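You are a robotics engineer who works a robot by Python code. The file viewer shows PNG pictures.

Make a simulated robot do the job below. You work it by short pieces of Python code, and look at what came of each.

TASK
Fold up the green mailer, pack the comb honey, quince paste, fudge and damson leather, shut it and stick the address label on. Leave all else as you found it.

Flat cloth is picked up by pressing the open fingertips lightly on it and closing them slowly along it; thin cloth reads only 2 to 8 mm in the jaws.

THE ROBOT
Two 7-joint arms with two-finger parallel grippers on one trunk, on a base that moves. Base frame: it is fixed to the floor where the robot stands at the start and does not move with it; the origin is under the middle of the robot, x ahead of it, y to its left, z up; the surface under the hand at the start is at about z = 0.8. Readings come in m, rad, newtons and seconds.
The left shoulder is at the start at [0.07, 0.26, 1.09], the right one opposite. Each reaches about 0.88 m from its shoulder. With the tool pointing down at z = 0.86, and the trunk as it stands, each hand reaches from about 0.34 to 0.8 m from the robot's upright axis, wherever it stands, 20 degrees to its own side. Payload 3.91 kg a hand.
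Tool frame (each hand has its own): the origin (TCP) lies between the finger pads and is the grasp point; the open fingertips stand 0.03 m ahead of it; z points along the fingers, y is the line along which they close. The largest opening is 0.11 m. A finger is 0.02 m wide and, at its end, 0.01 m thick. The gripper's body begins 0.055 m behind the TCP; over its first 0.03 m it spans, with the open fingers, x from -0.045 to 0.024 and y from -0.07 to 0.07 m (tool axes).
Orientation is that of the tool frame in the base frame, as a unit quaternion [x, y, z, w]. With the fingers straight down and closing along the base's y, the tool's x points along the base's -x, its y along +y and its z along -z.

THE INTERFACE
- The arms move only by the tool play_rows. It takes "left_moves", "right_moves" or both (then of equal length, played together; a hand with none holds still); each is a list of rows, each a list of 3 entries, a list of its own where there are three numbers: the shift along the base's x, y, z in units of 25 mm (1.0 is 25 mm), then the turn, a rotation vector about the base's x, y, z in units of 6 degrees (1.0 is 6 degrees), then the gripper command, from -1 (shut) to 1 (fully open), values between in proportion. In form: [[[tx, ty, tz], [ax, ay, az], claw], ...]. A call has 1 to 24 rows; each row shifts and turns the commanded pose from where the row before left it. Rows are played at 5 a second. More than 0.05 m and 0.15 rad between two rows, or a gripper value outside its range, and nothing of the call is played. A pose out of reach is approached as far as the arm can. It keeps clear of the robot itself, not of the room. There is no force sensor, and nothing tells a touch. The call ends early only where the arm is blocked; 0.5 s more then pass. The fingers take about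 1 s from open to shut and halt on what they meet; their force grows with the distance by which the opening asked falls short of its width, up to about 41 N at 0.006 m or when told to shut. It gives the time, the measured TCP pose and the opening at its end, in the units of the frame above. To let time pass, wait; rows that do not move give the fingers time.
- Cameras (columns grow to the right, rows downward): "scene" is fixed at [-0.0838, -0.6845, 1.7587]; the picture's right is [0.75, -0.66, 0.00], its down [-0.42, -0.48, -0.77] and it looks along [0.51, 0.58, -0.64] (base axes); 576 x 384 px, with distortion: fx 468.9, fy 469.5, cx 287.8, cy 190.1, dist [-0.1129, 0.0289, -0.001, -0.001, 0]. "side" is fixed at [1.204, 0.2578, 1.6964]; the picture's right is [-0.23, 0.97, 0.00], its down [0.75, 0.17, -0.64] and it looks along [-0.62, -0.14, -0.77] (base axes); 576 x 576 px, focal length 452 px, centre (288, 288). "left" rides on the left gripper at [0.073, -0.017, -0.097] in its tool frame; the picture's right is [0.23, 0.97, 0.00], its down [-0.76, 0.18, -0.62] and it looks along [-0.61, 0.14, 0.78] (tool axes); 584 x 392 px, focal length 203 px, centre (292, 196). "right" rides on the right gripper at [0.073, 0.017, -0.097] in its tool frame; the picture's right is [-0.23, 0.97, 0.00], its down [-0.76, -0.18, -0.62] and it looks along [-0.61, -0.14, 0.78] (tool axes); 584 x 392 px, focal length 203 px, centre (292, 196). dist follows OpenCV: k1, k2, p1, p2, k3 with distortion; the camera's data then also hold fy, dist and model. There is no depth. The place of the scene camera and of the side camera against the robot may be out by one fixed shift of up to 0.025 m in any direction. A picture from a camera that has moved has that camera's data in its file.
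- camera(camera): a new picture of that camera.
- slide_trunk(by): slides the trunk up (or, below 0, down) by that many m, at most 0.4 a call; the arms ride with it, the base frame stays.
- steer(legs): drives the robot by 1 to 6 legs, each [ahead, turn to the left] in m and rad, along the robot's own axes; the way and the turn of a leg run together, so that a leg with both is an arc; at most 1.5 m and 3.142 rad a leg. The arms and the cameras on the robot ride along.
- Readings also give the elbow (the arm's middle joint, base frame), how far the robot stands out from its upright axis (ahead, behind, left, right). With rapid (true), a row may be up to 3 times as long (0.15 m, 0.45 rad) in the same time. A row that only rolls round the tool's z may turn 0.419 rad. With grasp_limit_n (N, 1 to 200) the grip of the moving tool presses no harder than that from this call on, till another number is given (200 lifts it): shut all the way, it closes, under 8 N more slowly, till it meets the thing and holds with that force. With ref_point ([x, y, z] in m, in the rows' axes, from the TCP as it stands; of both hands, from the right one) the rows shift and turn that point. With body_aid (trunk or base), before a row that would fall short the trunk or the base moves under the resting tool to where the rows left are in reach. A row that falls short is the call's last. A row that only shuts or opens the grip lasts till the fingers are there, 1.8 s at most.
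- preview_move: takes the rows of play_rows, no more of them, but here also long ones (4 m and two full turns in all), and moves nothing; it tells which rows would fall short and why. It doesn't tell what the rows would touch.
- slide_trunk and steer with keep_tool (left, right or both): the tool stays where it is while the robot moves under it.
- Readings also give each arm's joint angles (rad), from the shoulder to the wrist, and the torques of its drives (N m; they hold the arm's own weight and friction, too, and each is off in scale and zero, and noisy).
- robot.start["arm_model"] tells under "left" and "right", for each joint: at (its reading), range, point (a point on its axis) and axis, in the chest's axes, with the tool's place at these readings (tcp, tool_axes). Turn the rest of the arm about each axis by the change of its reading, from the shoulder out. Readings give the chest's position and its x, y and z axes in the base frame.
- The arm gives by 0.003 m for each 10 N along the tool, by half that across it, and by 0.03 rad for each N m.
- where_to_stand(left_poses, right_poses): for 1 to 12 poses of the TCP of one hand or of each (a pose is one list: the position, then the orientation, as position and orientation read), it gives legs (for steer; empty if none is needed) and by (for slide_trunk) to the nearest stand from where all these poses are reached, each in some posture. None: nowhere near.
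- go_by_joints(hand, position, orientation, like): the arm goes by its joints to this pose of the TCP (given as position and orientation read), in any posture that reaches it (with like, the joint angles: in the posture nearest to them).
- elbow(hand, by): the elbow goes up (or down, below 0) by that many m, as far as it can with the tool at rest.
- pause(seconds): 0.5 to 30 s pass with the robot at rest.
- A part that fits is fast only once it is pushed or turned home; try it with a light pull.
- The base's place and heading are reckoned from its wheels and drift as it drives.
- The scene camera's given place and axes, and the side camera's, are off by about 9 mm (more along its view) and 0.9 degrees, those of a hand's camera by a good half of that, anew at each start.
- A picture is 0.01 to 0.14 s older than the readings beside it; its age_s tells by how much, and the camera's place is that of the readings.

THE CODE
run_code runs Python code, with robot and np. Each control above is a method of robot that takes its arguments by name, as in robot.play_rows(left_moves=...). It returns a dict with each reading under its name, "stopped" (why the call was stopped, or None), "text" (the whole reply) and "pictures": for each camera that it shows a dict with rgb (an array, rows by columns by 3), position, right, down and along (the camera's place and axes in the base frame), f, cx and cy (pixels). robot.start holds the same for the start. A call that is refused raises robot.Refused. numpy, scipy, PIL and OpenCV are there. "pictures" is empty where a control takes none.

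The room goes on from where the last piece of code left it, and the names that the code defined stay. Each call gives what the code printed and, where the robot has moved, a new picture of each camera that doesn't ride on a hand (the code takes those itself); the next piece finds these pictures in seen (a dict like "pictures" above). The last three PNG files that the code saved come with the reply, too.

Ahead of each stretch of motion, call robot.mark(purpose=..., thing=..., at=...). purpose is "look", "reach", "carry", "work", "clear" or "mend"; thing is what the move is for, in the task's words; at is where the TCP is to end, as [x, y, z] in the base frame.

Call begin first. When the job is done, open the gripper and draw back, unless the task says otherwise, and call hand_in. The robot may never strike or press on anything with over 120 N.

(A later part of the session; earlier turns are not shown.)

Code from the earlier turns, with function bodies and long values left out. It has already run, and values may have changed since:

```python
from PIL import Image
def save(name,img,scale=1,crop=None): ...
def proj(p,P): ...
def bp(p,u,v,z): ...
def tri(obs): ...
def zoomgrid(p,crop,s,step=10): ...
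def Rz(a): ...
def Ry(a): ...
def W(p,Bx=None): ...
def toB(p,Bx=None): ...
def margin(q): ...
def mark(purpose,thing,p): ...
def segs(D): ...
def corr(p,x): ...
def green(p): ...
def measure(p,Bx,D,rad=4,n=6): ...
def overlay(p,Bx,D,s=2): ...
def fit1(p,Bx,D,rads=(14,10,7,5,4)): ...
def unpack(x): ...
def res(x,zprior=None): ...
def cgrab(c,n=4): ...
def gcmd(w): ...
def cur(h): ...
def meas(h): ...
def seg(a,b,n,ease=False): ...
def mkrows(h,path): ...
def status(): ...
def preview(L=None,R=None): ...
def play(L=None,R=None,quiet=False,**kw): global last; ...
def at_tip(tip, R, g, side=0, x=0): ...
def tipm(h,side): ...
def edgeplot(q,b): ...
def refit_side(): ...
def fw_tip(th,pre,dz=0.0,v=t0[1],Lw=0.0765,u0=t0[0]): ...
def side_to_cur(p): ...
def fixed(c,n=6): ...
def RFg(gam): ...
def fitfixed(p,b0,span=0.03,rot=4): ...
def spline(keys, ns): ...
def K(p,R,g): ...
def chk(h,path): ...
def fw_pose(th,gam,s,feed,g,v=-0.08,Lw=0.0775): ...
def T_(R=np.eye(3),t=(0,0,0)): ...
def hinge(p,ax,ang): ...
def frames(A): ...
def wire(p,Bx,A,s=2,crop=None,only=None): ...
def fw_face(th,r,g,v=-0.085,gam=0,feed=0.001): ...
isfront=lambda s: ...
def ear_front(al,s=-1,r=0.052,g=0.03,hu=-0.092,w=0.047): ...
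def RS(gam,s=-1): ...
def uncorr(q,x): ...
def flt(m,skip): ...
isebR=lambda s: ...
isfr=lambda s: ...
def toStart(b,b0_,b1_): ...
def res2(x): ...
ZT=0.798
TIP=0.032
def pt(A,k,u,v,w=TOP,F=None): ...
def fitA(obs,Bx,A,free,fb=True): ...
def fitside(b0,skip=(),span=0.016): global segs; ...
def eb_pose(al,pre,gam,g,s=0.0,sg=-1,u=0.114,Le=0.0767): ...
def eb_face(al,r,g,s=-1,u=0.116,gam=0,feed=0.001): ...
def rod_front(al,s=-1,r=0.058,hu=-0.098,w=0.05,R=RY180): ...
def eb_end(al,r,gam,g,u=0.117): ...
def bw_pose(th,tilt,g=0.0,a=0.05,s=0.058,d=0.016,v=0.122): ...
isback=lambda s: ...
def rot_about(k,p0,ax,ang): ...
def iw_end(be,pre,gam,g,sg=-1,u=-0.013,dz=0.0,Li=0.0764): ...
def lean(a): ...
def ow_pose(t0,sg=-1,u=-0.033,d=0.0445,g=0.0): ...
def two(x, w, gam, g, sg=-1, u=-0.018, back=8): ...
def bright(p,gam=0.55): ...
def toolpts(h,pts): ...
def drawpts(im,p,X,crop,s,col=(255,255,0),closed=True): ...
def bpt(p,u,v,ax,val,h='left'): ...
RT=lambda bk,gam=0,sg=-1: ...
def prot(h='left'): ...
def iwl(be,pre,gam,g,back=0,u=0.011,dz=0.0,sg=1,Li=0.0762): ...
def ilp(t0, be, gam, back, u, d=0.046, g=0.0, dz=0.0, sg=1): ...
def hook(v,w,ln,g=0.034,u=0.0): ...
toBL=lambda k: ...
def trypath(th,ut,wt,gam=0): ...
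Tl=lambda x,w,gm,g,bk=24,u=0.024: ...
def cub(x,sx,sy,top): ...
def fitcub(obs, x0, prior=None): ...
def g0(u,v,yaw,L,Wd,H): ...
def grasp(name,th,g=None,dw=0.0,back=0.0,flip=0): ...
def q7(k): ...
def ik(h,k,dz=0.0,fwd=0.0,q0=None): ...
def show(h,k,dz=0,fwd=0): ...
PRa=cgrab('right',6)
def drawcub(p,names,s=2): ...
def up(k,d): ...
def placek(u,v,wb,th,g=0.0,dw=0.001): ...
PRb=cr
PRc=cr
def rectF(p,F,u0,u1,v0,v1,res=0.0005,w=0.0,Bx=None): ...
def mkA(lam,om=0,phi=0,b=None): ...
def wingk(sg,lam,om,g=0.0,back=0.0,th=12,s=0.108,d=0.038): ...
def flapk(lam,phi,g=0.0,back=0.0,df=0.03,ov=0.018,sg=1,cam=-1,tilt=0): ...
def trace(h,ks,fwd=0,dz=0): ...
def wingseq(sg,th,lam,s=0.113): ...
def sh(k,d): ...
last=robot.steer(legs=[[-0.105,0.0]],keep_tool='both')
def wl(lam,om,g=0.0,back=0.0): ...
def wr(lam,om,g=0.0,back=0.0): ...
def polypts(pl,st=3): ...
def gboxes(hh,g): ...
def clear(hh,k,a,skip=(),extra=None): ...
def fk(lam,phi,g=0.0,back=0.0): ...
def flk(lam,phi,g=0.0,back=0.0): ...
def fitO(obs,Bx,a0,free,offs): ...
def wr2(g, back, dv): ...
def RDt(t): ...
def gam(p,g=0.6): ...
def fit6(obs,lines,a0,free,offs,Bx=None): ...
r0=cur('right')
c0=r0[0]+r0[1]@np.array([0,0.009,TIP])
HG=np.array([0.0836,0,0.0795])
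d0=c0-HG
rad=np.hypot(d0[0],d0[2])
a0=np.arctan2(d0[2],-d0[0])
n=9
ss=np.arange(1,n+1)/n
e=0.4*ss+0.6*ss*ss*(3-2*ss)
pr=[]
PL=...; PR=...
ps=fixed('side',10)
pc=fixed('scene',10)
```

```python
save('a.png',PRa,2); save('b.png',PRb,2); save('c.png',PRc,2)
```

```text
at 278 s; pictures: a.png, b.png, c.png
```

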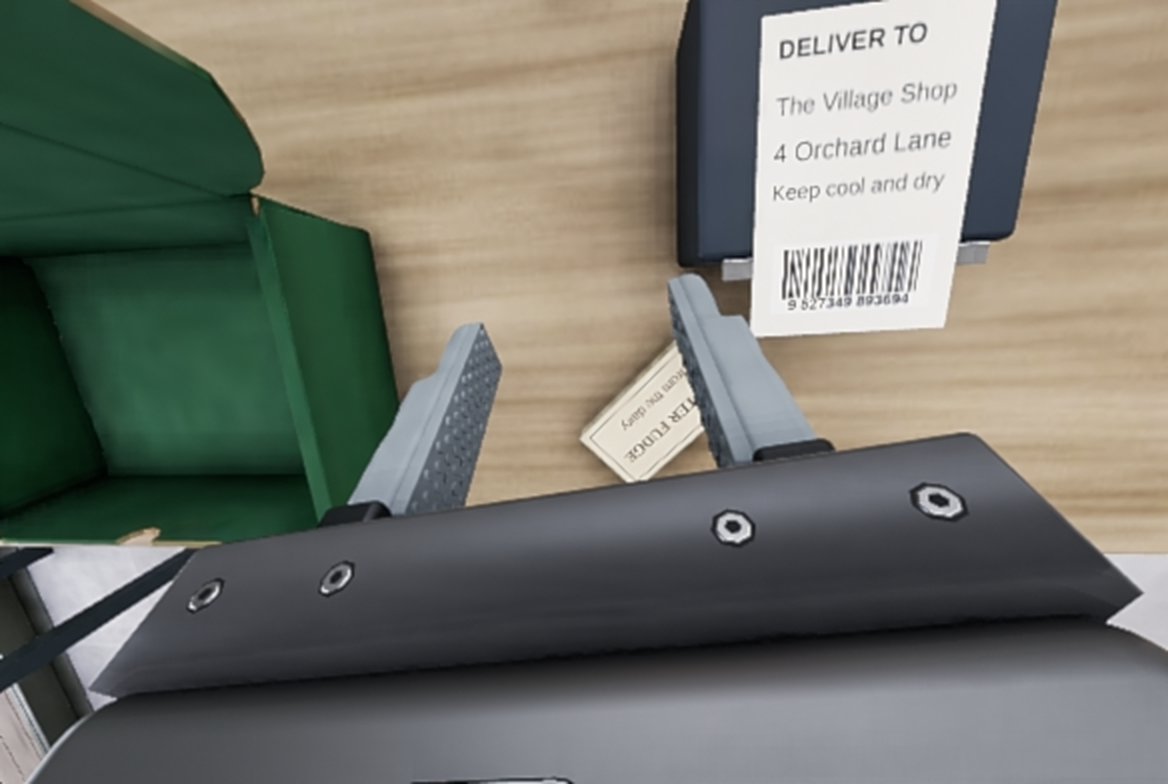

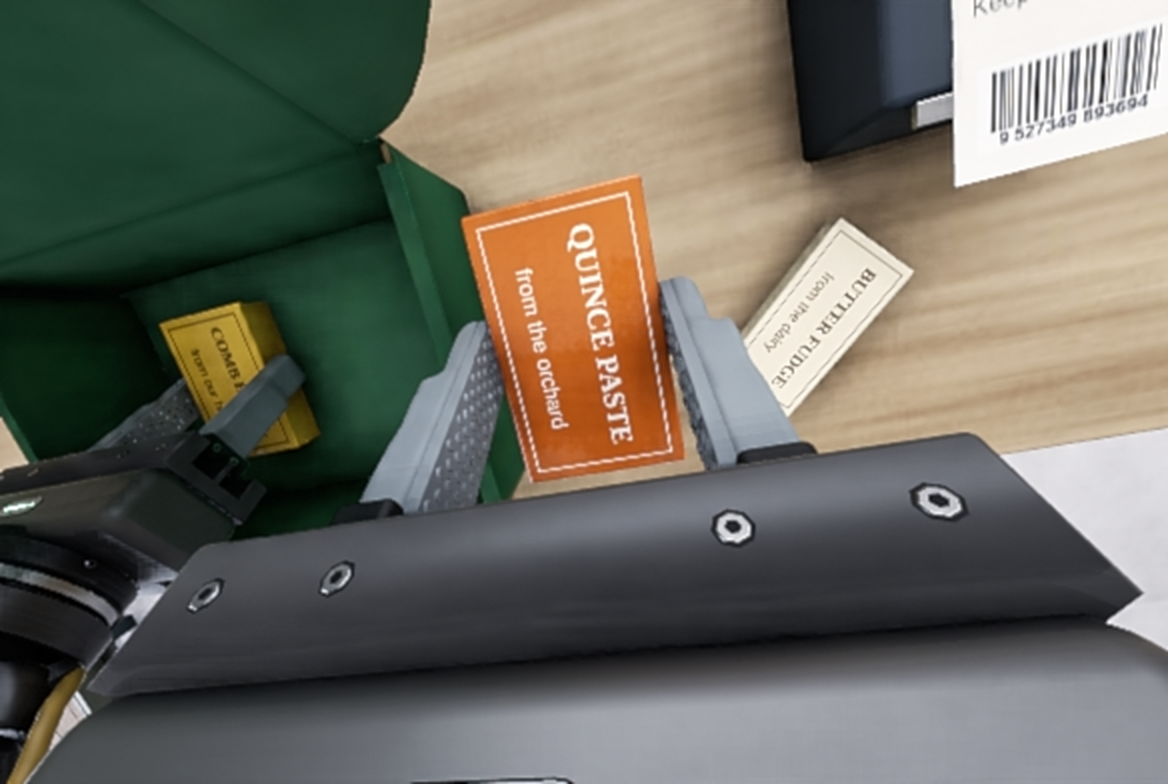

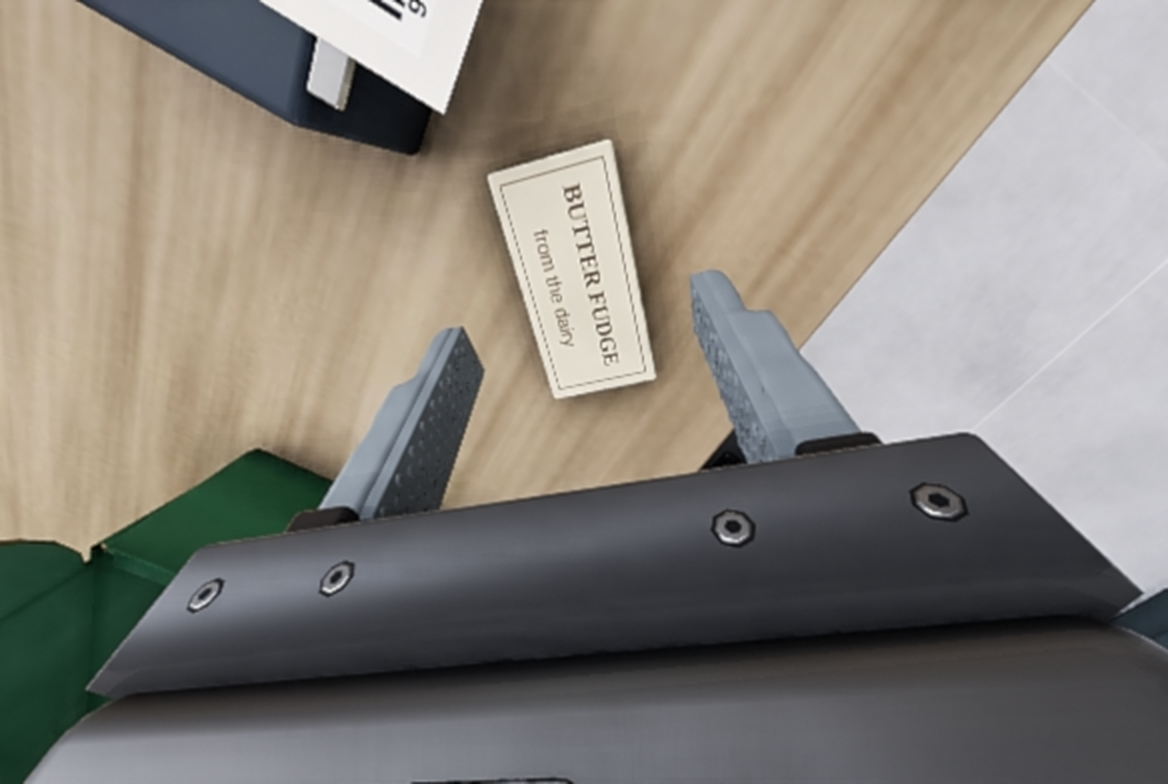

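```python
def tr(*o):
    r=tri(list(o)); X=r[0] if isinstance(r,tuple) else r
    return toB(X),[np.round(proj(p,X)-np.array([u,v]),1).tolist() for p,u,v in o]
for n,o in (('nl',[(ps,268.3,256.3),(pc,261.5,238.5)]),('nr',[(ps,238.5,253.5),(pc,282,254)]),('fl',[(ps,261,292),(pc,290.5,217)]),('fr',[(ps,229,288.2),(pc,312,230.5)]),
            ('nl h',[(PRa,375.5,168.5),(PRb,477.5,93.5),(PL,260,45)]),('nr h',[(PRa,472.5,163.5),(PRc,222.5,57)]),('fl h',[(PRa,381,7.5),(ps,261,292),(pc,290.5,217)])):
    try:
        X,e=tr(*o); print(n,np.round(X*1e3,1),e)
    except Exception as ex: print(n,ex)
for n,p,u,v in (('nl',PRa,375.5,168.5),('nr',PRa,472.5,163.5),('fl',PRa,381,7.5),('bar l',PRa,362,139.5),('bar r',PRa,493.5,131),('body l',PRa,348,130),('body r',PRa,508,119)):
    print(n,np.round(toB(bp(p,u,v,ZT+0.074))*1e3,1))
```

```text
nl [  11.6 -332.3   74.9] [[-0.0, 0.0], [-0.0, -0.0]]
nr [  11.5 -409.6   72.5] [[-0.2, 0.1], [-0.2, -0.1]]
fl [ 127.5 -328.4   74.2] [[0.0, -0.0], [0.0, 0.0]]
fr [ 128.7 -407.    74.2] [[-0.7, 0.3], [-0.6, -0.2]]
nl h [  11.7 -329.1   87.2] [[-2.4, 5.8], [5.8, 3.6], [-3.5, -1.1]]
nr h [   8.  -347.   140.7] [[-37.0, 30.9], [-73.1, -125.9]]
fl h [ 128.1 -329.8   75.9] [[-3.7, 3.4], [-0.6, -0.3], [0.5, -0.3]]
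nl [  14.6 -334.7   74. ]
nr [  15.6 -412.    74. ]
fl [ 130.9 -332.8   74. ]
bar l [  39.4 -322.5   74. ]
bar r [  40.5 -423.4   74. ]
body l [  47.6 -310.9   74. ]
body r [  48.9 -432.1   74. ]
at 278 s; pictures: none, as the robot has not moved
```

```python
def RH(pitch,yaw=0): return Rz(yaw)@RDt(90-pitch)   # pointing to the back, nose down by pitch, camera to the right
print(np.round(RH(0),2))
kpre=at_tip([-0.012,-0.372,0.074],RH(3,1.2),0.03); kpick=at_tip([0.030,-0.371,0.074],RH(3,1.2),0.0)
kpl=at_tip([-0.040,-0.019,0.098],RH(9),0.0); kpush=at_tip([-0.083,-0.019,0.06],RH(12),0)
kup=at_tip([-0.06,-0.04,0.13],RDt(12),0.0)
for dz in (0,-0.08,-0.15,-0.22):
    print('dz',dz)
    m1=seg(kup,kpre,3)
    trace('right',[('up',kup),('a',m1[0]),('b',m1[1]),('pre',kpre),('pick',kpick),('lift',at_tip([0.0,-0.371,0.13],RH(6),0)),('mid',at_tip([-0.03,-0.2,0.14],RH(6),0)),('place',kpl),('back',sh(kpl,(-0.06,0,0))),('push',kpush)],dz=dz)
```

```text
[[ 0. -0.  1.]
 [-1.  0.  0.]
 [ 0. -1. -0.]]
dz 0
   up [ 1.62  0.16 -2.07  1.87 -1.11 -0.3   1.66] e0.0/0.0 m0.36
   a [ 1.32  0.55 -1.93  2.08 -1.11 -1.07  1.38] e0.1/0.0 m0.36
   b [ 1.31  0.36 -2.57  1.93 -1.47 -1.74  2.38] e9.3/4.2 m0.00
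   pre [ 1.08  0.45 -2.57  1.43 -1.47 -2.01  2.61] e11.6/11.4 m0.00
   pick [ 1.07  0.4  -2.57  1.31 -1.47 -2.01  2.65] e18.8/11.2 m0.00
   lift [ 1.26  0.54 -2.57  1.7  -1.47 -2.01  2.49] e10.5/8.8 m0.00
   mid [ 1.31  0.33 -2.57  1.96 -0.87 -2.01  1.81] e6.5/3.4 m0.00
   place [ 1.06  0.06 -2.24  1.7  -0.85 -2.    1.5 ] e0.0/0.0 m0.00
   back [ 1.17 -0.05 -2.57  1.86 -0.21 -2.01  1.18] e13.0/5.1 m0.00
   push [ 1.02  0.01 -2.39  1.7  -0.62 -2.01  1.42] e0.1/0.1 m0.00
dz -0.08
   up [ 1.84  0.16 -2.07  1.98 -1.09 -0.14  1.76] e0.0/0.0 m0.37
   a [ 1.72  0.39 -2.22  2.26 -1.15 -0.89  1.81] e0.1/0.0 m0.25
   b [ 1.52  0.44 -2.57  2.18 -1.47 -1.67  2.32] e2.9/1.4 m0.00
   pre [ 1.32  0.59 -2.57  1.81 -1.47 -2.01  2.44] e13.8/11.3 m0.00
   pick [ 1.3   0.53 -2.57  1.66 -1.47 -2.01  2.51] e12.4/9.8 m0.00
   lift [ 1.47  0.67 -2.57  1.99 -1.47 -2.01  2.35] e10.1/7.3 m0.00
   mid [ 1.51  0.41 -2.57  2.22 -0.75 -2.01  1.62] e5.9/3.0 m0.00
   place [ 1.37  0.   -2.5   1.99 -0.1  -2.01  1.02] e2.3/0.9 m0.00
   back [ 1.38 -0.02 -2.56  2.13 -0.02 -2.01  1.01] e20.6/8.7 m0.00
   push [ 1.29 -0.03 -2.57  2.   -0.05 -2.01  1.03] e8.1/3.3 m0.00
dz -0.15
   up [ 2.01  0.17 -2.04  2.03 -1.08  0.02  1.8 ] e0.0/0.0 m0.38
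   a [ 1.95  0.36 -2.25  2.37 -1.14 -0.72  1.91] e0.1/0.0 m0.15
   b [ 1.73  0.48 -2.57  2.37 -1.46 -1.57  2.29] e0.4/0.2 m0.00
   pre [ 1.51  0.7  -2.57  2.05 -1.47 -2.01  2.32] e12.8/9.8 m0.00
   pick [ 1.49  0.63 -2.57  1.91 -1.47 -2.01  2.39] e12.3/8.5 m0.00
   lift [ 1.65  0.76 -2.57  2.18 -1.47 -2.01  2.25] e10.3/5.7 m0.00
   mid [ 1.28  0.72 -1.91  2.4  -1.19 -2.01  1.42] e0.2/0.1 m0.00
   place [ 1.48  0.09 -2.38  2.18 -0.06 -2.01  0.86] e6.2/2.7 m0.00
   back [ 0.49  0.26 -1.    2.4  -1.47 -2.01  0.75] e15.0/10.4 m0.00
   push [ 1.42  0.06 -2.44  2.2  -0.04 -2.01  0.9 ] e13.5/5.8 m0.00
dz -0.22
   up [ 2.18  0.19 -2.01  2.03 -1.08  0.2   1.79] e0.0/0.0 m0.39
   a [ 2.16  0.39 -2.21  2.42 -1.12 -0.52  1.91] e0.1/0.0 m0.09
   b [ 1.43  1.13 -1.71  2.48 -0.71 -1.22  0.74] e0.1/0.1 m0.03
   pre [ 1.69  0.79 -2.57  2.24 -1.47 -2.01  2.21] e11.1/7.2 m0.00
   pick [ 1.66  0.71 -2.57  2.09 -1.47 -2.01  2.29] e13.3/7.3 m0.00
   lift [ 1.85  0.82 -2.57  2.34 -1.47 -1.93  2.15] e12.7/6.1 m0.00
   mid [ 1.86  0.5  -2.57  2.51 -0.51 -1.95  1.32] e6.9/0.8 m0.00
   place [ 0.58  0.17 -0.85  2.35 -1.47 -2.01  0.6 ] e4.5/3.1 m0.00
   back [ 0.4   0.1  -0.73  2.51 -1.47 -2.01  0.39] e12.6/6.4 m0.00
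   push [ 0.44  0.17 -0.84  2.42 -1.47 -2.01  0.57] e8.3/5.7 m0.00
at 278 s; pictures: none, as the robot has not moved
```

```python
def RHy(pitch,yaw,lyaw=0): return Rz(lyaw)@Ry(pitch)@Rz(yaw)@RDt(90)
print(np.round(RHy(9,30)[:,2],2))
def seqfor(yaw):
    off=-0.02*min(1,yaw/30)
    kpick=at_tip([0.028,-0.371+off,0.074],RHy(2,yaw,1.2),0.0); kpre=(kpick[0]-0.04*kpick[1][:,2],kpick[1],0.03)
    kpl=at_tip([-0.042,-0.019+off,0.098],RHy(9,yaw),0.0)
    return seg(kup,kpre,5)+[kpick,sh(kpick,(-0.02,0,0.05))]+seg(sh(kpick,(-0.02,0,0.05)),up(kpl,0.03),3)+[kpl,(kpl[0]-0.05*kpl[1][:,2],kpl[1],0)]
for yaw in (0,20,35,50):
    ks=seqfor(yaw)
    for back in (0,0.08,0.16):
        s=''
        for dz in (0.05,0,-0.08,-0.16):
            q=None; ms=[]; es=[]
            for k in ks:
                q,e,er=ik('right',k,dz,-back,q); ms.append(margin(q)); es.append(e*1e3+np.degrees(er))
            s+='  dz%+.2f m%.2f e%4.1f'%(dz,min(ms),max(es))
        print(yaw,back,s)
```

```text
[ 0.86  0.5  -0.14]
0 0   dz+0.05 m0.36 e 0.1  dz+0.00 m0.34 e 0.1  dz-0.08 m0.00 e26.4  dz-0.16 m0.10 e 0.2
0 0.08   dz+0.05 m0.43 e 0.0  dz+0.00 m0.39 e 0.0  dz-0.08 m0.37 e 0.0  dz-0.16 m0.31 e 0.1
0 0.16   dz+0.05 m0.20 e 1.5  dz+0.00 m0.44 e 0.0  dz-0.08 m0.40 e 0.0  dz-0.16 m0.38 e 0.0
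20 0   dz+0.05 m0.43 e 0.0  dz+0.00 m0.38 e 0.0  dz-0.08 m0.24 e 0.1  dz-0.16 m0.09 e 0.1
20 0.08   dz+0.05 m0.48 e 0.1  dz+0.00 m0.44 e 0.0  dz-0.08 m0.40 e 0.0  dz-0.16 m0.28 e 0.0
20 0.16   dz+0.05 m0.15 e29.2  dz+0.00 m0.17 e 4.1  dz-0.08 m0.43 e 0.0  dz-0.16 m0.41 e 0.0
35 0   dz+0.05 m0.48 e 0.0  dz+0.00 m0.42 e 0.0  dz-0.08 m0.28 e 0.1  dz-0.16 m0.15 e 0.1
35 0.08   dz+0.05 m0.15 e21.2  dz+0.00 m0.34 e 0.2  dz-0.08 m0.43 e 0.0  dz-0.16 m0.35 e 0.0
35 0.16   dz+0.05 m0.15 e56.9  dz+0.00 m0.15 e33.8  dz-0.08 m0.20 e 1.5  dz-0.16 m0.43 e 0.0
50 0   dz+0.05 m0.15 e21.8  dz+0.00 m0.30 e 0.5  dz-0.08 m0.33 e 0.0  dz-0.16 m0.21 e 0.1
50 0.08   dz+0.05 m0.15 e50.0  dz+0.00 m0.15 e28.5  dz-0.08 m0.37 e 0.2  dz-0.16 m0.42 e 0.0
50 0.16   dz+0.05 m0.15 e85.8  dz+0.00 m0.15 e64.4  dz-0.08 m0.15 e34.4  dz-0.16 m0.16 e 9.4
at 278 s; pictures: none, as the robot has not moved
```

```python
for yaw in (0,20):
    ks=seqfor(yaw); print('yaw',yaw); trace('right',list(enumerate(ks)))
    r0=cur('right')
    pa=spline([r0,up(r0,0.025),ks[4]],[1,12])+ks[5:]
    preview(None,pa)
print(last['text'][last['text'].find('right_elbow'):][:400])
```

```text
yaw 0
   0 [ 1.52  0.34 -2.09  2.04 -1.13 -0.75  1.64] e0.0/0.0 m0.34
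   1 [ 0.64  0.75 -1.13  2.1  -0.75 -1.27  0.39] e0.0/0.0 m0.41
   2 [ 0.23  0.83 -1.07  2.03  0.59 -0.88 -0.86] e0.1/0.0 m0.49
   3 [ 0.03  0.83 -0.89  1.82  0.67 -0.39 -0.87] e0.0/0.0 m0.70
   4 [-0.07  0.73 -0.68  1.49  0.68  0.11 -0.79] e0.0/0.0 m0.79
   5 [ 0.03  0.69 -0.68  1.4   0.62  0.11 -0.78] e0.0/0.0 m0.85
   6 [-0.05  0.8  -0.66  1.64  0.64 -0.02 -0.81] e0.0/0.0 m0.83
   7 [-0.1   0.57 -0.64  1.83  0.64 -0.18 -1.16] e0.0/0.0 m0.68
   8 [-0.09  0.31 -0.75  1.89  0.75 -0.25 -1.47] e0.0/0.0 m0.63
   9 [-0.07  0.05 -0.9   1.8   0.91 -0.23 -1.71] e0.0/0.0 m0.45
   10 [-0.06  0.05 -0.91  1.7   0.9  -0.17 -1.62] e0.0/0.0 m0.45
   11 [-0.19  0.06 -0.91  1.81  0.91 -0.11 -1.71] e0.0/0.0 m0.46
preview: every row is in reach
yaw 20
   0 [ 1.45  0.46 -1.98  2.05 -1.08 -0.77  1.42] e0.0/0.0 m0.38
   1 [ 0.48  0.83 -0.95  2.1  -0.57 -1.04  0.06] e0.0/0.0 m0.42
   2 [ 0.17  0.97 -0.88  1.98  0.13 -0.59 -0.56] e0.0/0.0 m0.54
   3 [ 0.05  0.99 -0.83  1.7   0.36 -0.04 -0.63] e0.0/0.0 m0.81
   4 [ 0.02  0.87 -0.71  1.26  0.46  0.54 -0.59] e0.0/0.0 m1.00
   5 [ 0.13  0.82 -0.74  1.19  0.4   0.52 -0.61] e0.0/0.0 m1.06
   6 [ 0.06  0.97 -0.76  1.44  0.48  0.38 -0.57] e0.0/0.0 m0.99
   7 [ 0.04  0.88 -0.83  1.73  0.49  0.08 -0.79] e0.0/0.0 m0.78
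   8 [ 0.04  0.68 -0.91  1.88  0.52 -0.16 -1.04] e0.0/0.0 m0.63
   9 [ 0.05  0.41 -1.    1.91  0.61 -0.31 -1.31] e0.0/0.0 m0.61
   10 [ 0.04  0.4  -1.    1.8   0.61 -0.23 -1.26] e0.0/0.0 m0.71
   11 [-0.07  0.46 -0.99  1.93  0.64 -0.2  -1.33] e0.0/0.0 m0.59
preview: every row is in reach
right_elbow: [0.3009, 0.128, 1.2965]
right joints allow a turn about the tool's z of: [1.571, -4.712]
trunk travel left (down, up): [-0.837, 0.103]
robot x, y, heading: [-0.1672, 0.3654, 0.069]
stands out: [0.545, 0.284, 0.537, 0.344]
chest position: [-0.1677, 0.3689, 1.3301]
chest axes: [[0.9974, 0.0719, 0.0002], [-0.0719, 0.9974, -0.0004], [-0.0002, 0.0003, 1.0]]
at 278 s; pictures: scene, side
```

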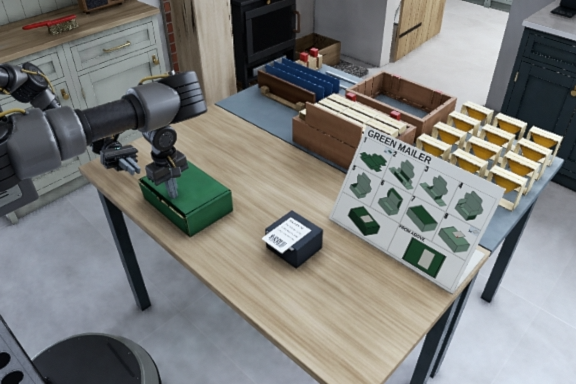

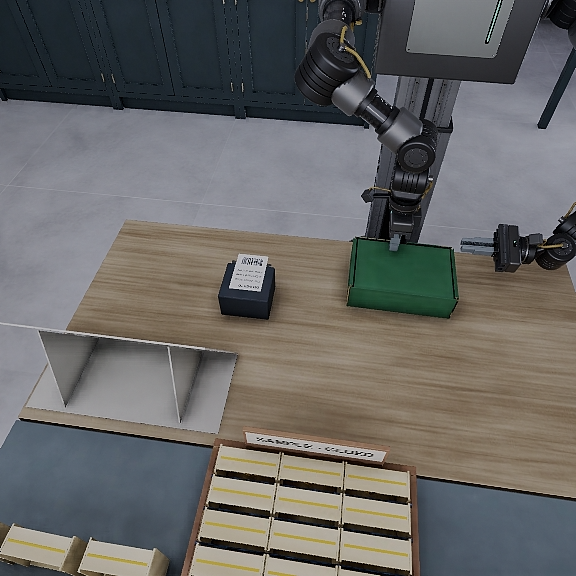

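```python
def cub(lo,hi,st=0.005):
    g=np.stack(np.meshgrid(*[np.linspace(l,h_,max(2,int((h_-l)/st)+1)) for l,h_ in zip(lo,hi)],indexing='ij'),-1).reshape(-1,3)
    return g[(np.isclose(g,lo)|np.isclose(g,hi)).any(1)]
DISP={'disp':cub((0.045,-0.432,0),(0.156,-0.308,0.073)),'bar':cub((0.037,-0.423,0.069),(0.045,-0.32,0.073),0.003)}
aC=dict(mkA(90,89,88),f=85)
YW=10; RP=RHy(2,YW,1.2)
kpick=at_tip([0.028,-0.372,0.074],RP,0.0); kpre=(kpick[0]-0.034*RP[:,2],RP,0.03)
r0=cur('right'); rp=up(r0,-0.003); ru=sh(r0,(0,-0.003,0.025))
m1=seg(ru,kpre,3)[0]; m1=(np.array([-0.080,-0.150,0.160]),m1[1],0.0)
m2=seg(ru,kpre,5)[3]; m2=(np.array([-0.072,-0.335,0.105]),m2[1],0.025)
pa=spline([rp,ru,m1,m2,kpre],[3,6,8,5])
print(chk('right',[rp]+pa),[clear('right',k,aC,extra=DISP)[0] for k in pa[2:]])
if preview(None,[rp]+pa):
    mark('work','green mailer',rp[0])
    play(None,[up(r0,-0.002),rp],quiet=True); print('tip',tipm('right',0)*1e3)
    PL0=cgrab('left')
    mark('reach','address label',kpre[0])
    play(None,pa)
    PL=cgrab('left'); PR=cgrab('right'); ps=fixed('side'); pc=fixed('scene')
    Image.fromarray(np.vstack([zoomgrid(gam(p,0.5),(20,20,320,190),3) for p in (PL0,PL)])).save('a.png'); save('b.png',gam(PR,0.7),2); Image.fromarray(zoomgrid(gam(pc),(125,145,345,305),5)).save('c.png')
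```

```text
(np.float64(0.027527061472151587), np.float64(5.050568940905724)) [(25.8, 'lid', 'f+'), (30.6, 'lid', 'f+'), (35.4, 'lid', 'f+'), (39.8, 'lid', 'f+'), (43.5, 'lid', 'f+'), (46.4, 'sR', 'f+'), (50.0, 'oR', 'f+'), (59.0, 'oR', 'f+'), (73.7, 'oR', 'f+'), (93.0, 'oR', 'f+'), (106.1, 'table', 'f+'), (96.7, 'table', 'f+'), (87.4, 'table', 'f+'), (79.2, 'table', 'f+'), (69.5, 'table', 'rail'), (59.3, 'table', 'rail'), (49.4, 'table', 'rail'), (39.9, 'table', 'rail'), (30.8, 'table', 'rail'), (21.8, 'table', 'wrist')]
preview: every row is in reach
tip [-53.9054 -23.4135  80.3108]
left pos [-76.7 172.1 102.9] err [-0.   0.2  0.2] rot err [ 0.77 -0.51 -0.71] g 9.5/10.0 [ 0.99  0.61 -2.16  1.28  0.68  0.82 -1.71]
right pos [ -37.4 -386.    75.4] err [-0.7 -1.2 -0.9] rot err [-0.08  0.52  0.68] g 29.1/30.0 [ 0.56  0.92 -1.9   1.28  1.24 -0.07 -0.25]
at 284 s; pictures: scene, side, a.png, b.png, c.png
```

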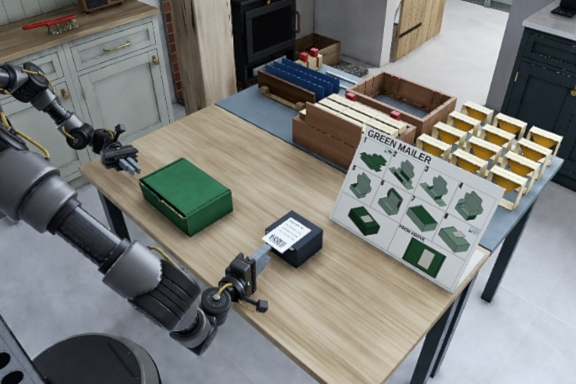

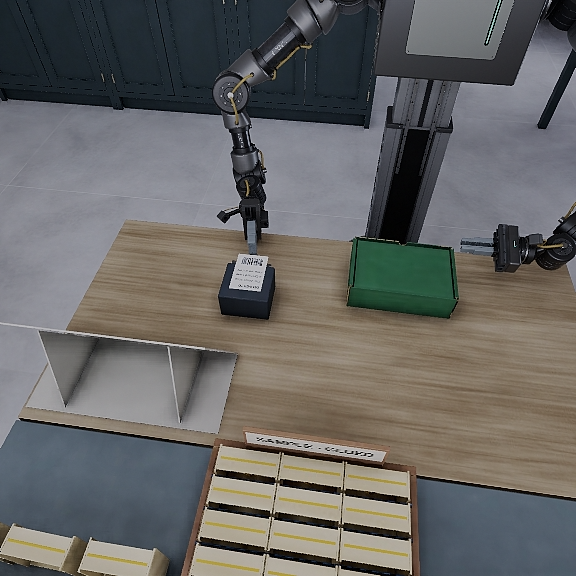

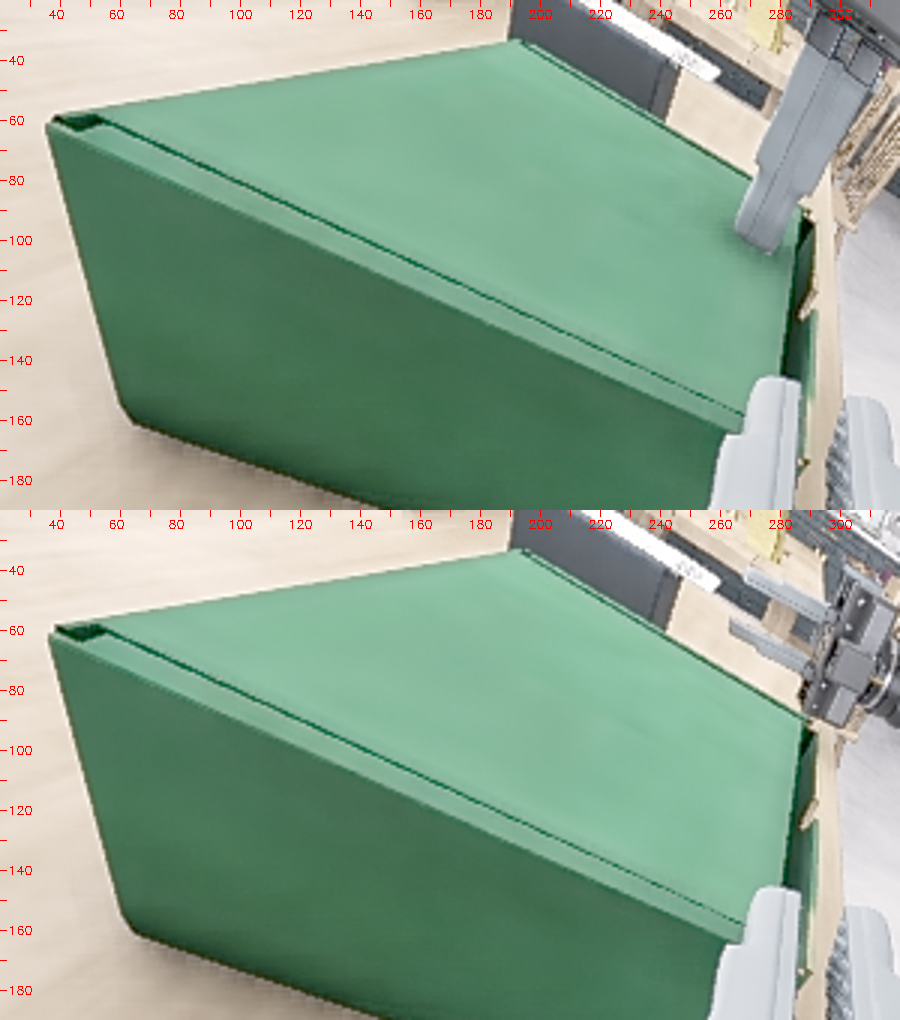

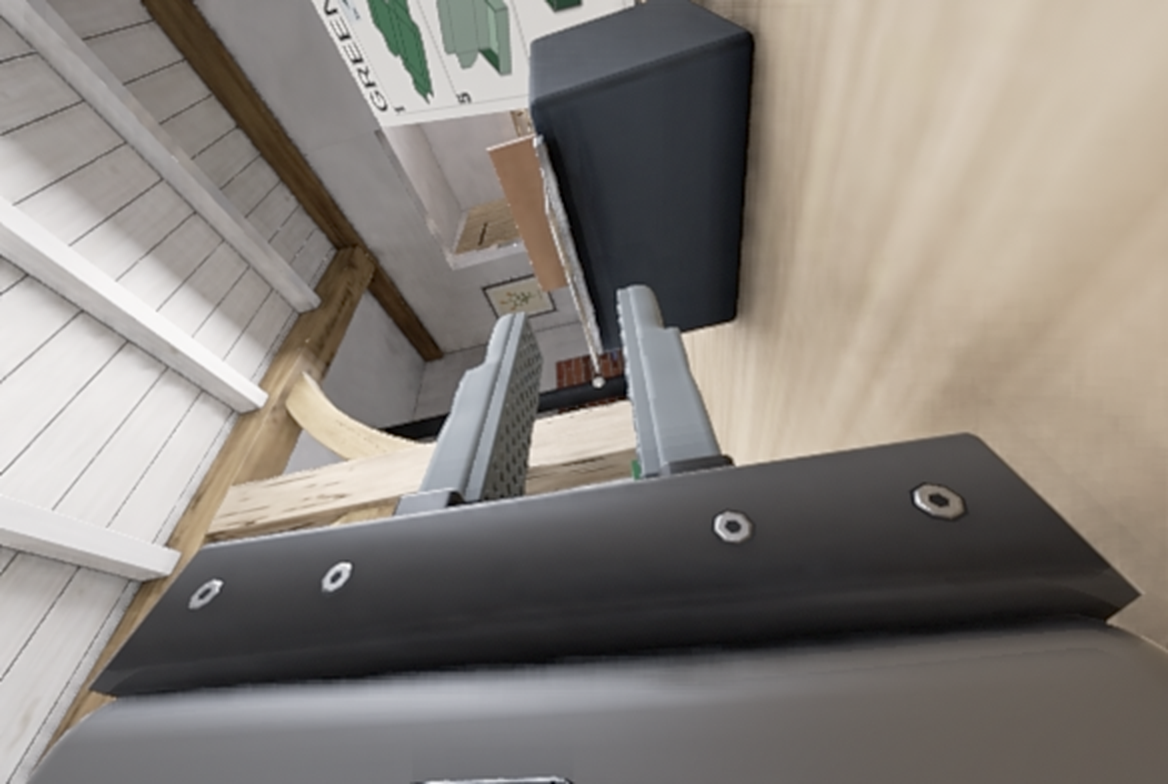

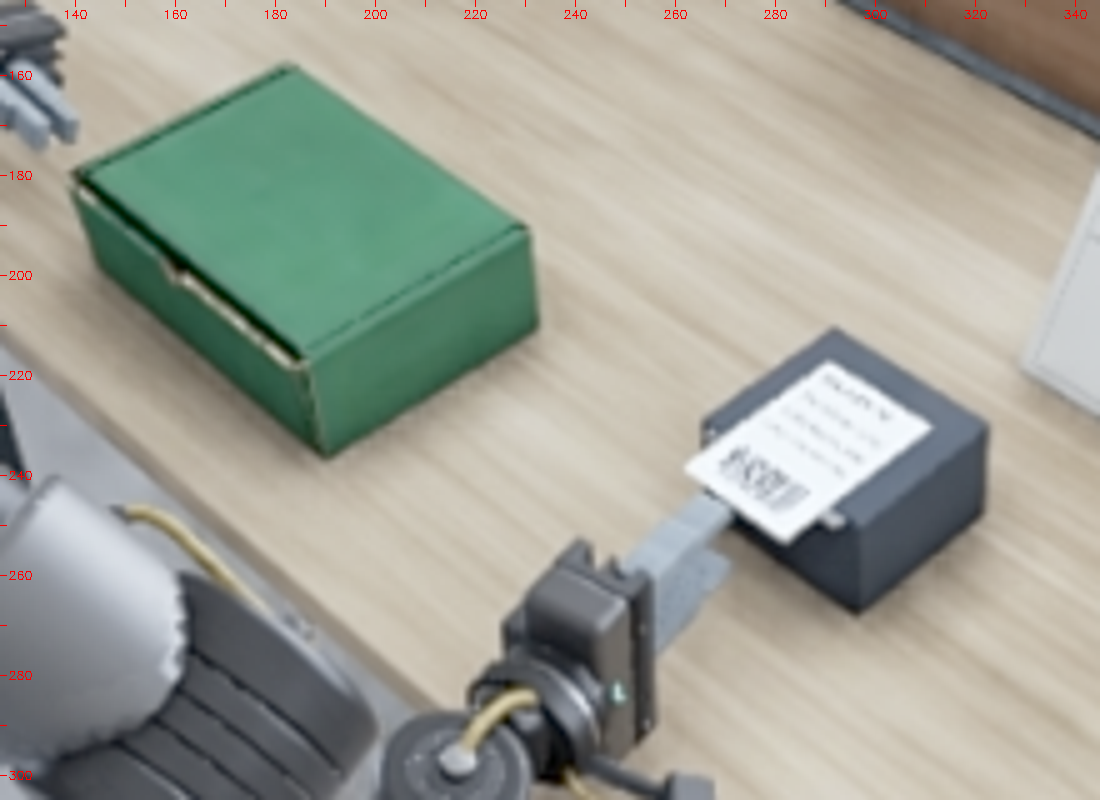

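```python
Image.fromarray(zoomgrid(gam(PR,0.7),(230,40,340,210),6)).save('a.png')
for n,X in (('nr',(0.0125,-0.4105,0.074)),('nl',(0.0116,-0.333,0.074)),('bar r',(0.038,-0.423,0.072)),('bar l',(0.037,-0.321,0.072)),('body r bottom',(0.046,-0.431,0)),('body l bottom',(0.045,-0.309,0))):
    print(n,np.round(proj(PR,W(X)),1))
print([np.round(proj(PR,toolpts('right',[[0.01,s*0.01455,0.032]])[0]),1) for s in (-1,1)])
Image.fromarray(zoomgrid(gam(PL,0.7),(200,10,320,90),8)).save('b.png')
print(proj(PL,W(tipm('right',1))),proj(PL,W(tipm('right',-1))),proj(PL,W((0.0116,-0.333,0.074))),proj(PL,W((0.0125,-0.4105,0.074))))
```

```text
nr [277.1 110. ]
nl [301.3 190.2]
bar r [273.1  72.5]
bar l [302.5 178.9]
body r bottom [381.9  20. ]
body l bottom [369.9 166.2]
[array([266.1, 157.6]), array([309.5, 148.1])]
[261.8305  57.3843] [265.7796  45.1332] [254.871   49.6543] [258.6642  45.7964]
at 284 s; pictures: a.png, b.png
```

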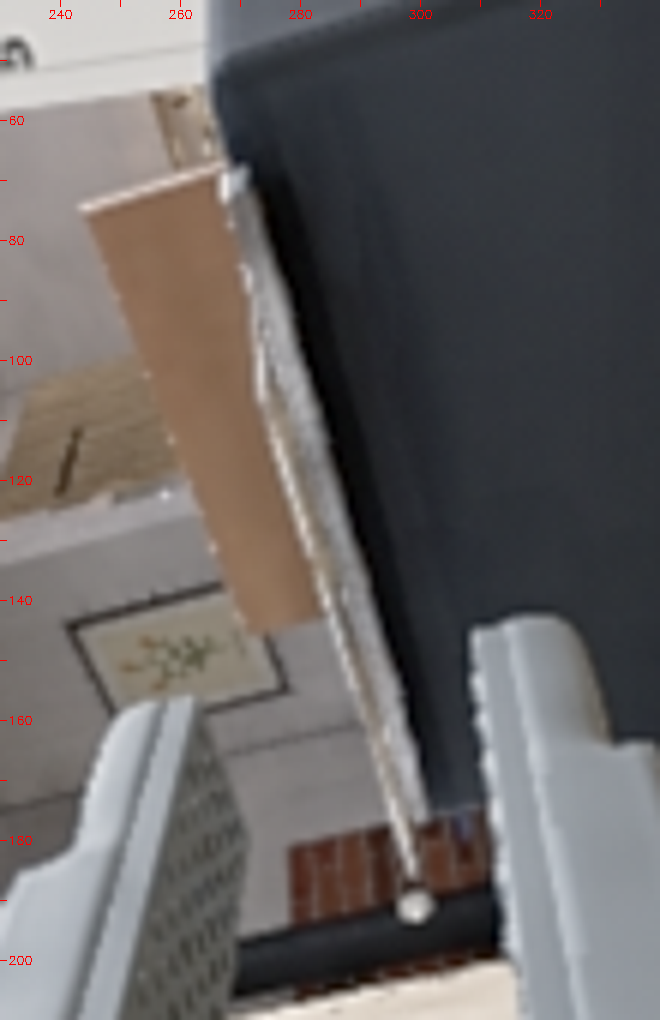

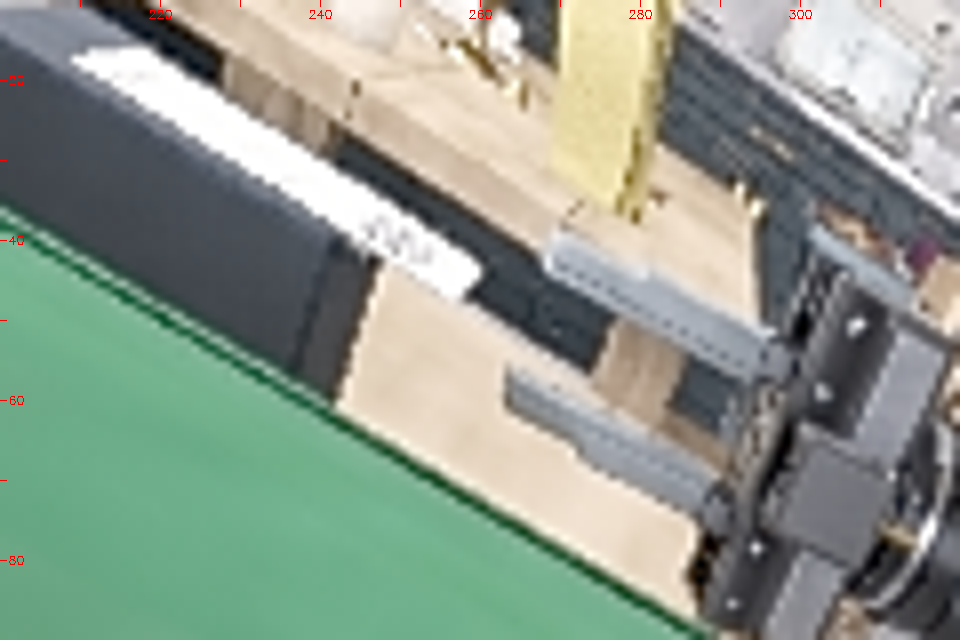

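```python
kpick=at_tip([0.030,-0.371,0.0748],RP,0.0)
pa=seg(cur('right'),(kpick[0],RP,0.014),4,'out')+[kpick]
mark('reach','address label',kpick[0])
play(None,pa,grasp_limit_n=20)
print(tipm('right',0)*1e3)
PL=cgrab('left'); PR=cgrab('right'); ps=fixed('side'); pc=fixed('scene')
Image.fromarray(zoomgrid(gam(PL,0.7),(200,10,320,90),8)).save('a.png'); save('b.png',gam(PR,0.7),2); Image.fromarray(zoomgrid(ps,(210,215,295,325),8)).save('c.png')
```

```text
left pos [-77.6 172.5 103.2] err [-0.9  0.6  0.5] rot err [ 0.78 -0.62 -0.59] g 9.5/10.0 [ 0.99  0.61 -2.16  1.28  0.68  0.82 -1.71]
right pos [  -2.  -377.5   80.5] err [-0.6 -0.3  4.6] rot err [0.12 0.01 0.61] g 0.4/0.0 [ 0.6   0.87 -1.86  1.2   1.17 -0.07 -0.21]
[  29.299  -370.9263   79.4068]
at 286 s; pictures: scene, side, a.png, b.png, c.png
```

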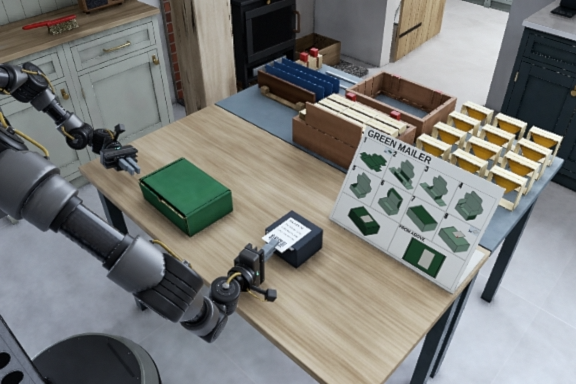

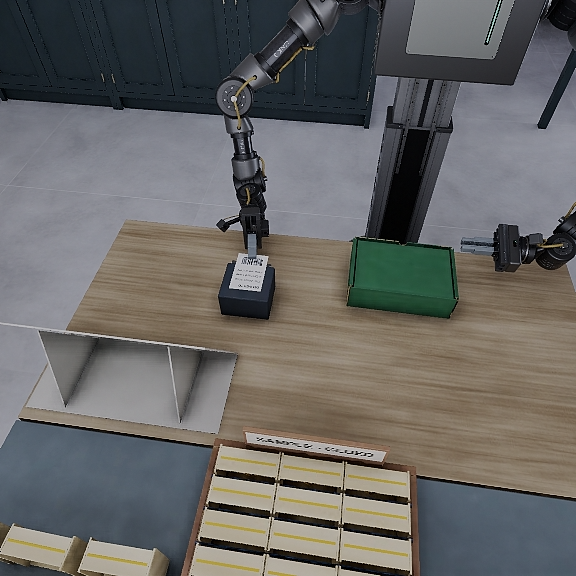

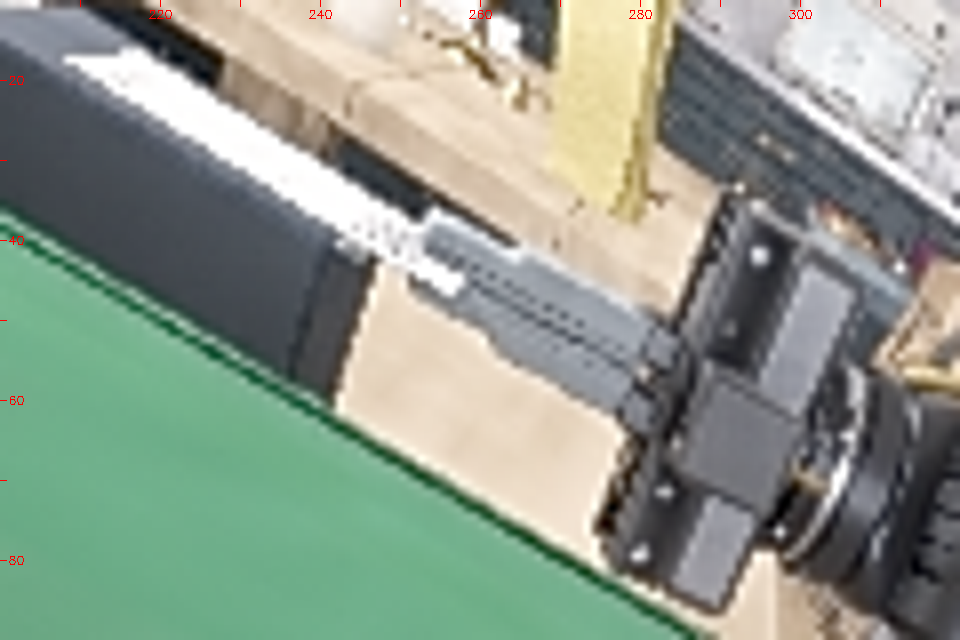

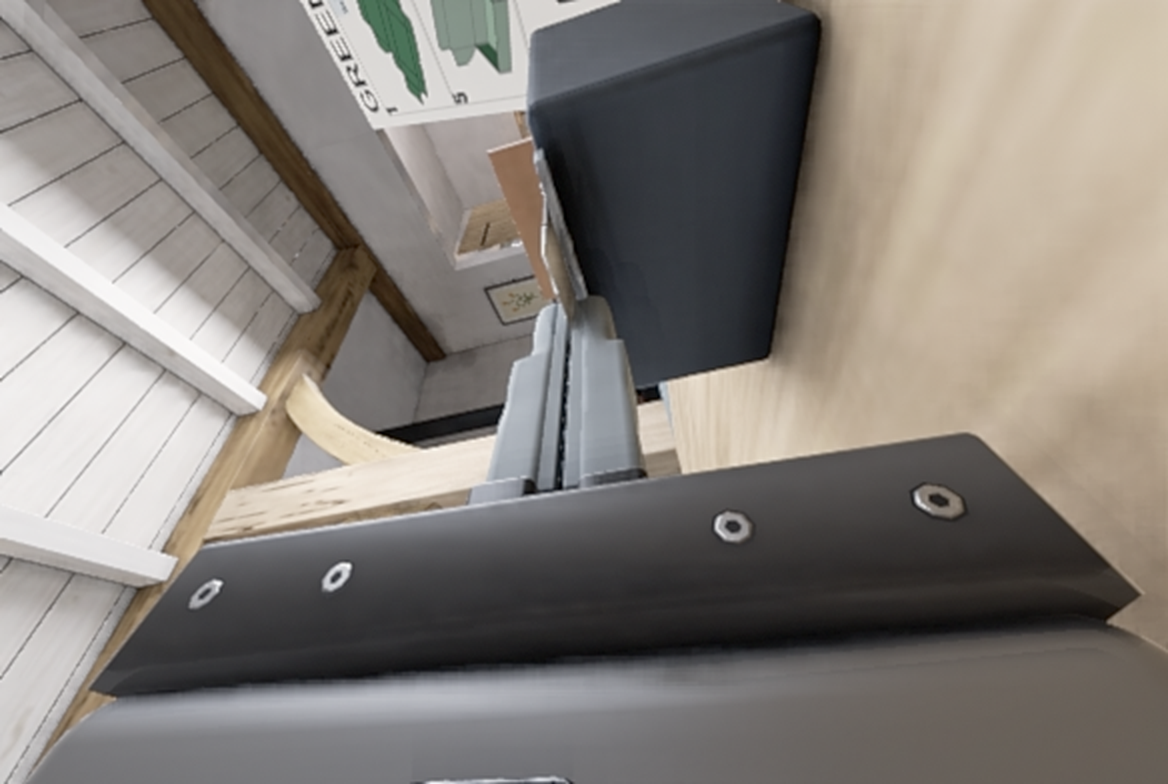

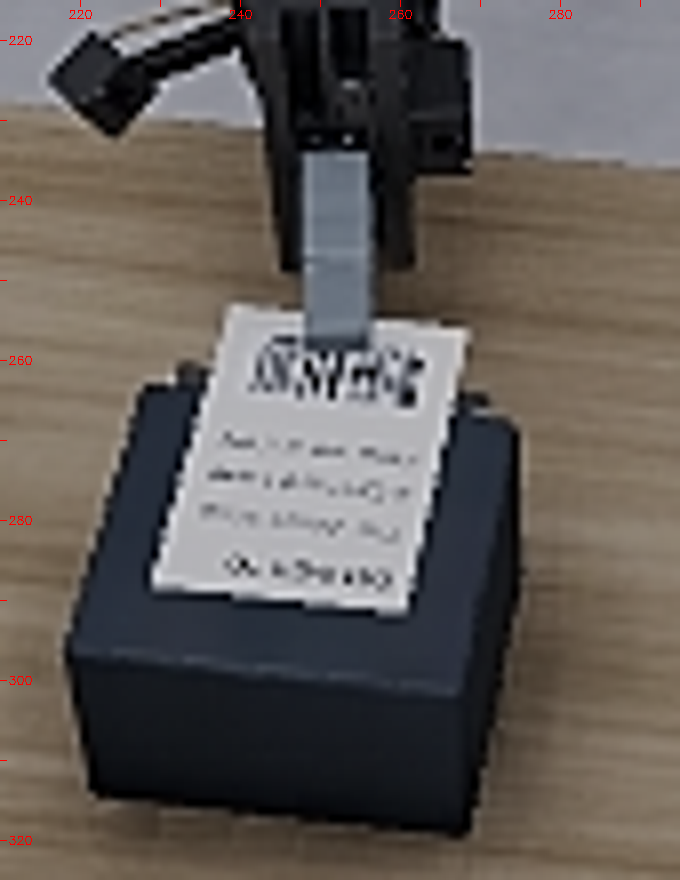

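```python
print(last['text'])
Image.fromarray(zoomgrid(gam(PR,0.7),(240,40,340,200),7)).save('a.png')
for n,X in (('nr',(0.0125,-0.4105,0.074)),('nr79',(0.0125,-0.4105,0.079)),('bar r',(0.038,-0.423,0.072)),('body r bottom',(0.046,-0.431,0)),('body l bottom',(0.045,-0.309,0))):
    print(n,np.round(proj(PR,W(X)),1))
Image.fromarray(zoomgrid(pc,(250,200,335,275),10)).save('b.png')
```

```text
time: 285.7
left_position: [0.2881, 0.525, 0.9012]
left_orientation: [0.589, -0.42, 0.438, 0.533]
left_gripper_width: 0.0095
left_joint angles: [0.986, 0.609, -2.164, 1.285, 0.682, 0.822, -1.707]
left_joint torques: [24.72, 4.85, 6.15, 1.06, 1.87, 0.2, -0.14]
left_elbow: [0.1334, 0.8464, 1.1352]
right_position: [0.4116, -0.0162, 0.8785]
right_orientation: [0.576, -0.431, 0.412, -0.56]
right_gripper_width: 0.0004
right_joint angles: [0.599, 0.869, -1.857, 1.201, 1.171, -0.07, -0.211]
right_joint torques: [8.44, 6.72, 2.83, 1.05, 1.09, 0.06, -0.35]
right_elbow: [0.0854, -0.1419, 1.0984]
right joints allow a turn about the tool's z of: [3.491, -2.967]
trunk travel left (down, up): [-0.837, 0.103]
robot x, y, heading: [-0.1672, 0.3654, 0.069]
stands out: [0.582, 0.284, 0.538, 0.603]
chest position: [-0.1677, 0.3686, 1.3269]
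chest axes: [[0.9974, 0.0718, 0.0008], [-0.0718, 0.9974, -0.0005], [-0.0008, 0.0004, 1.0]]
nr [280.9 128.2]
nr79 [271.  130.8]
bar r [275.9  79.2]
body r bottom [418.8  11.4]
body l bottom [386.8 184.7]
at 286 s; pictures: a.png, b.png
```

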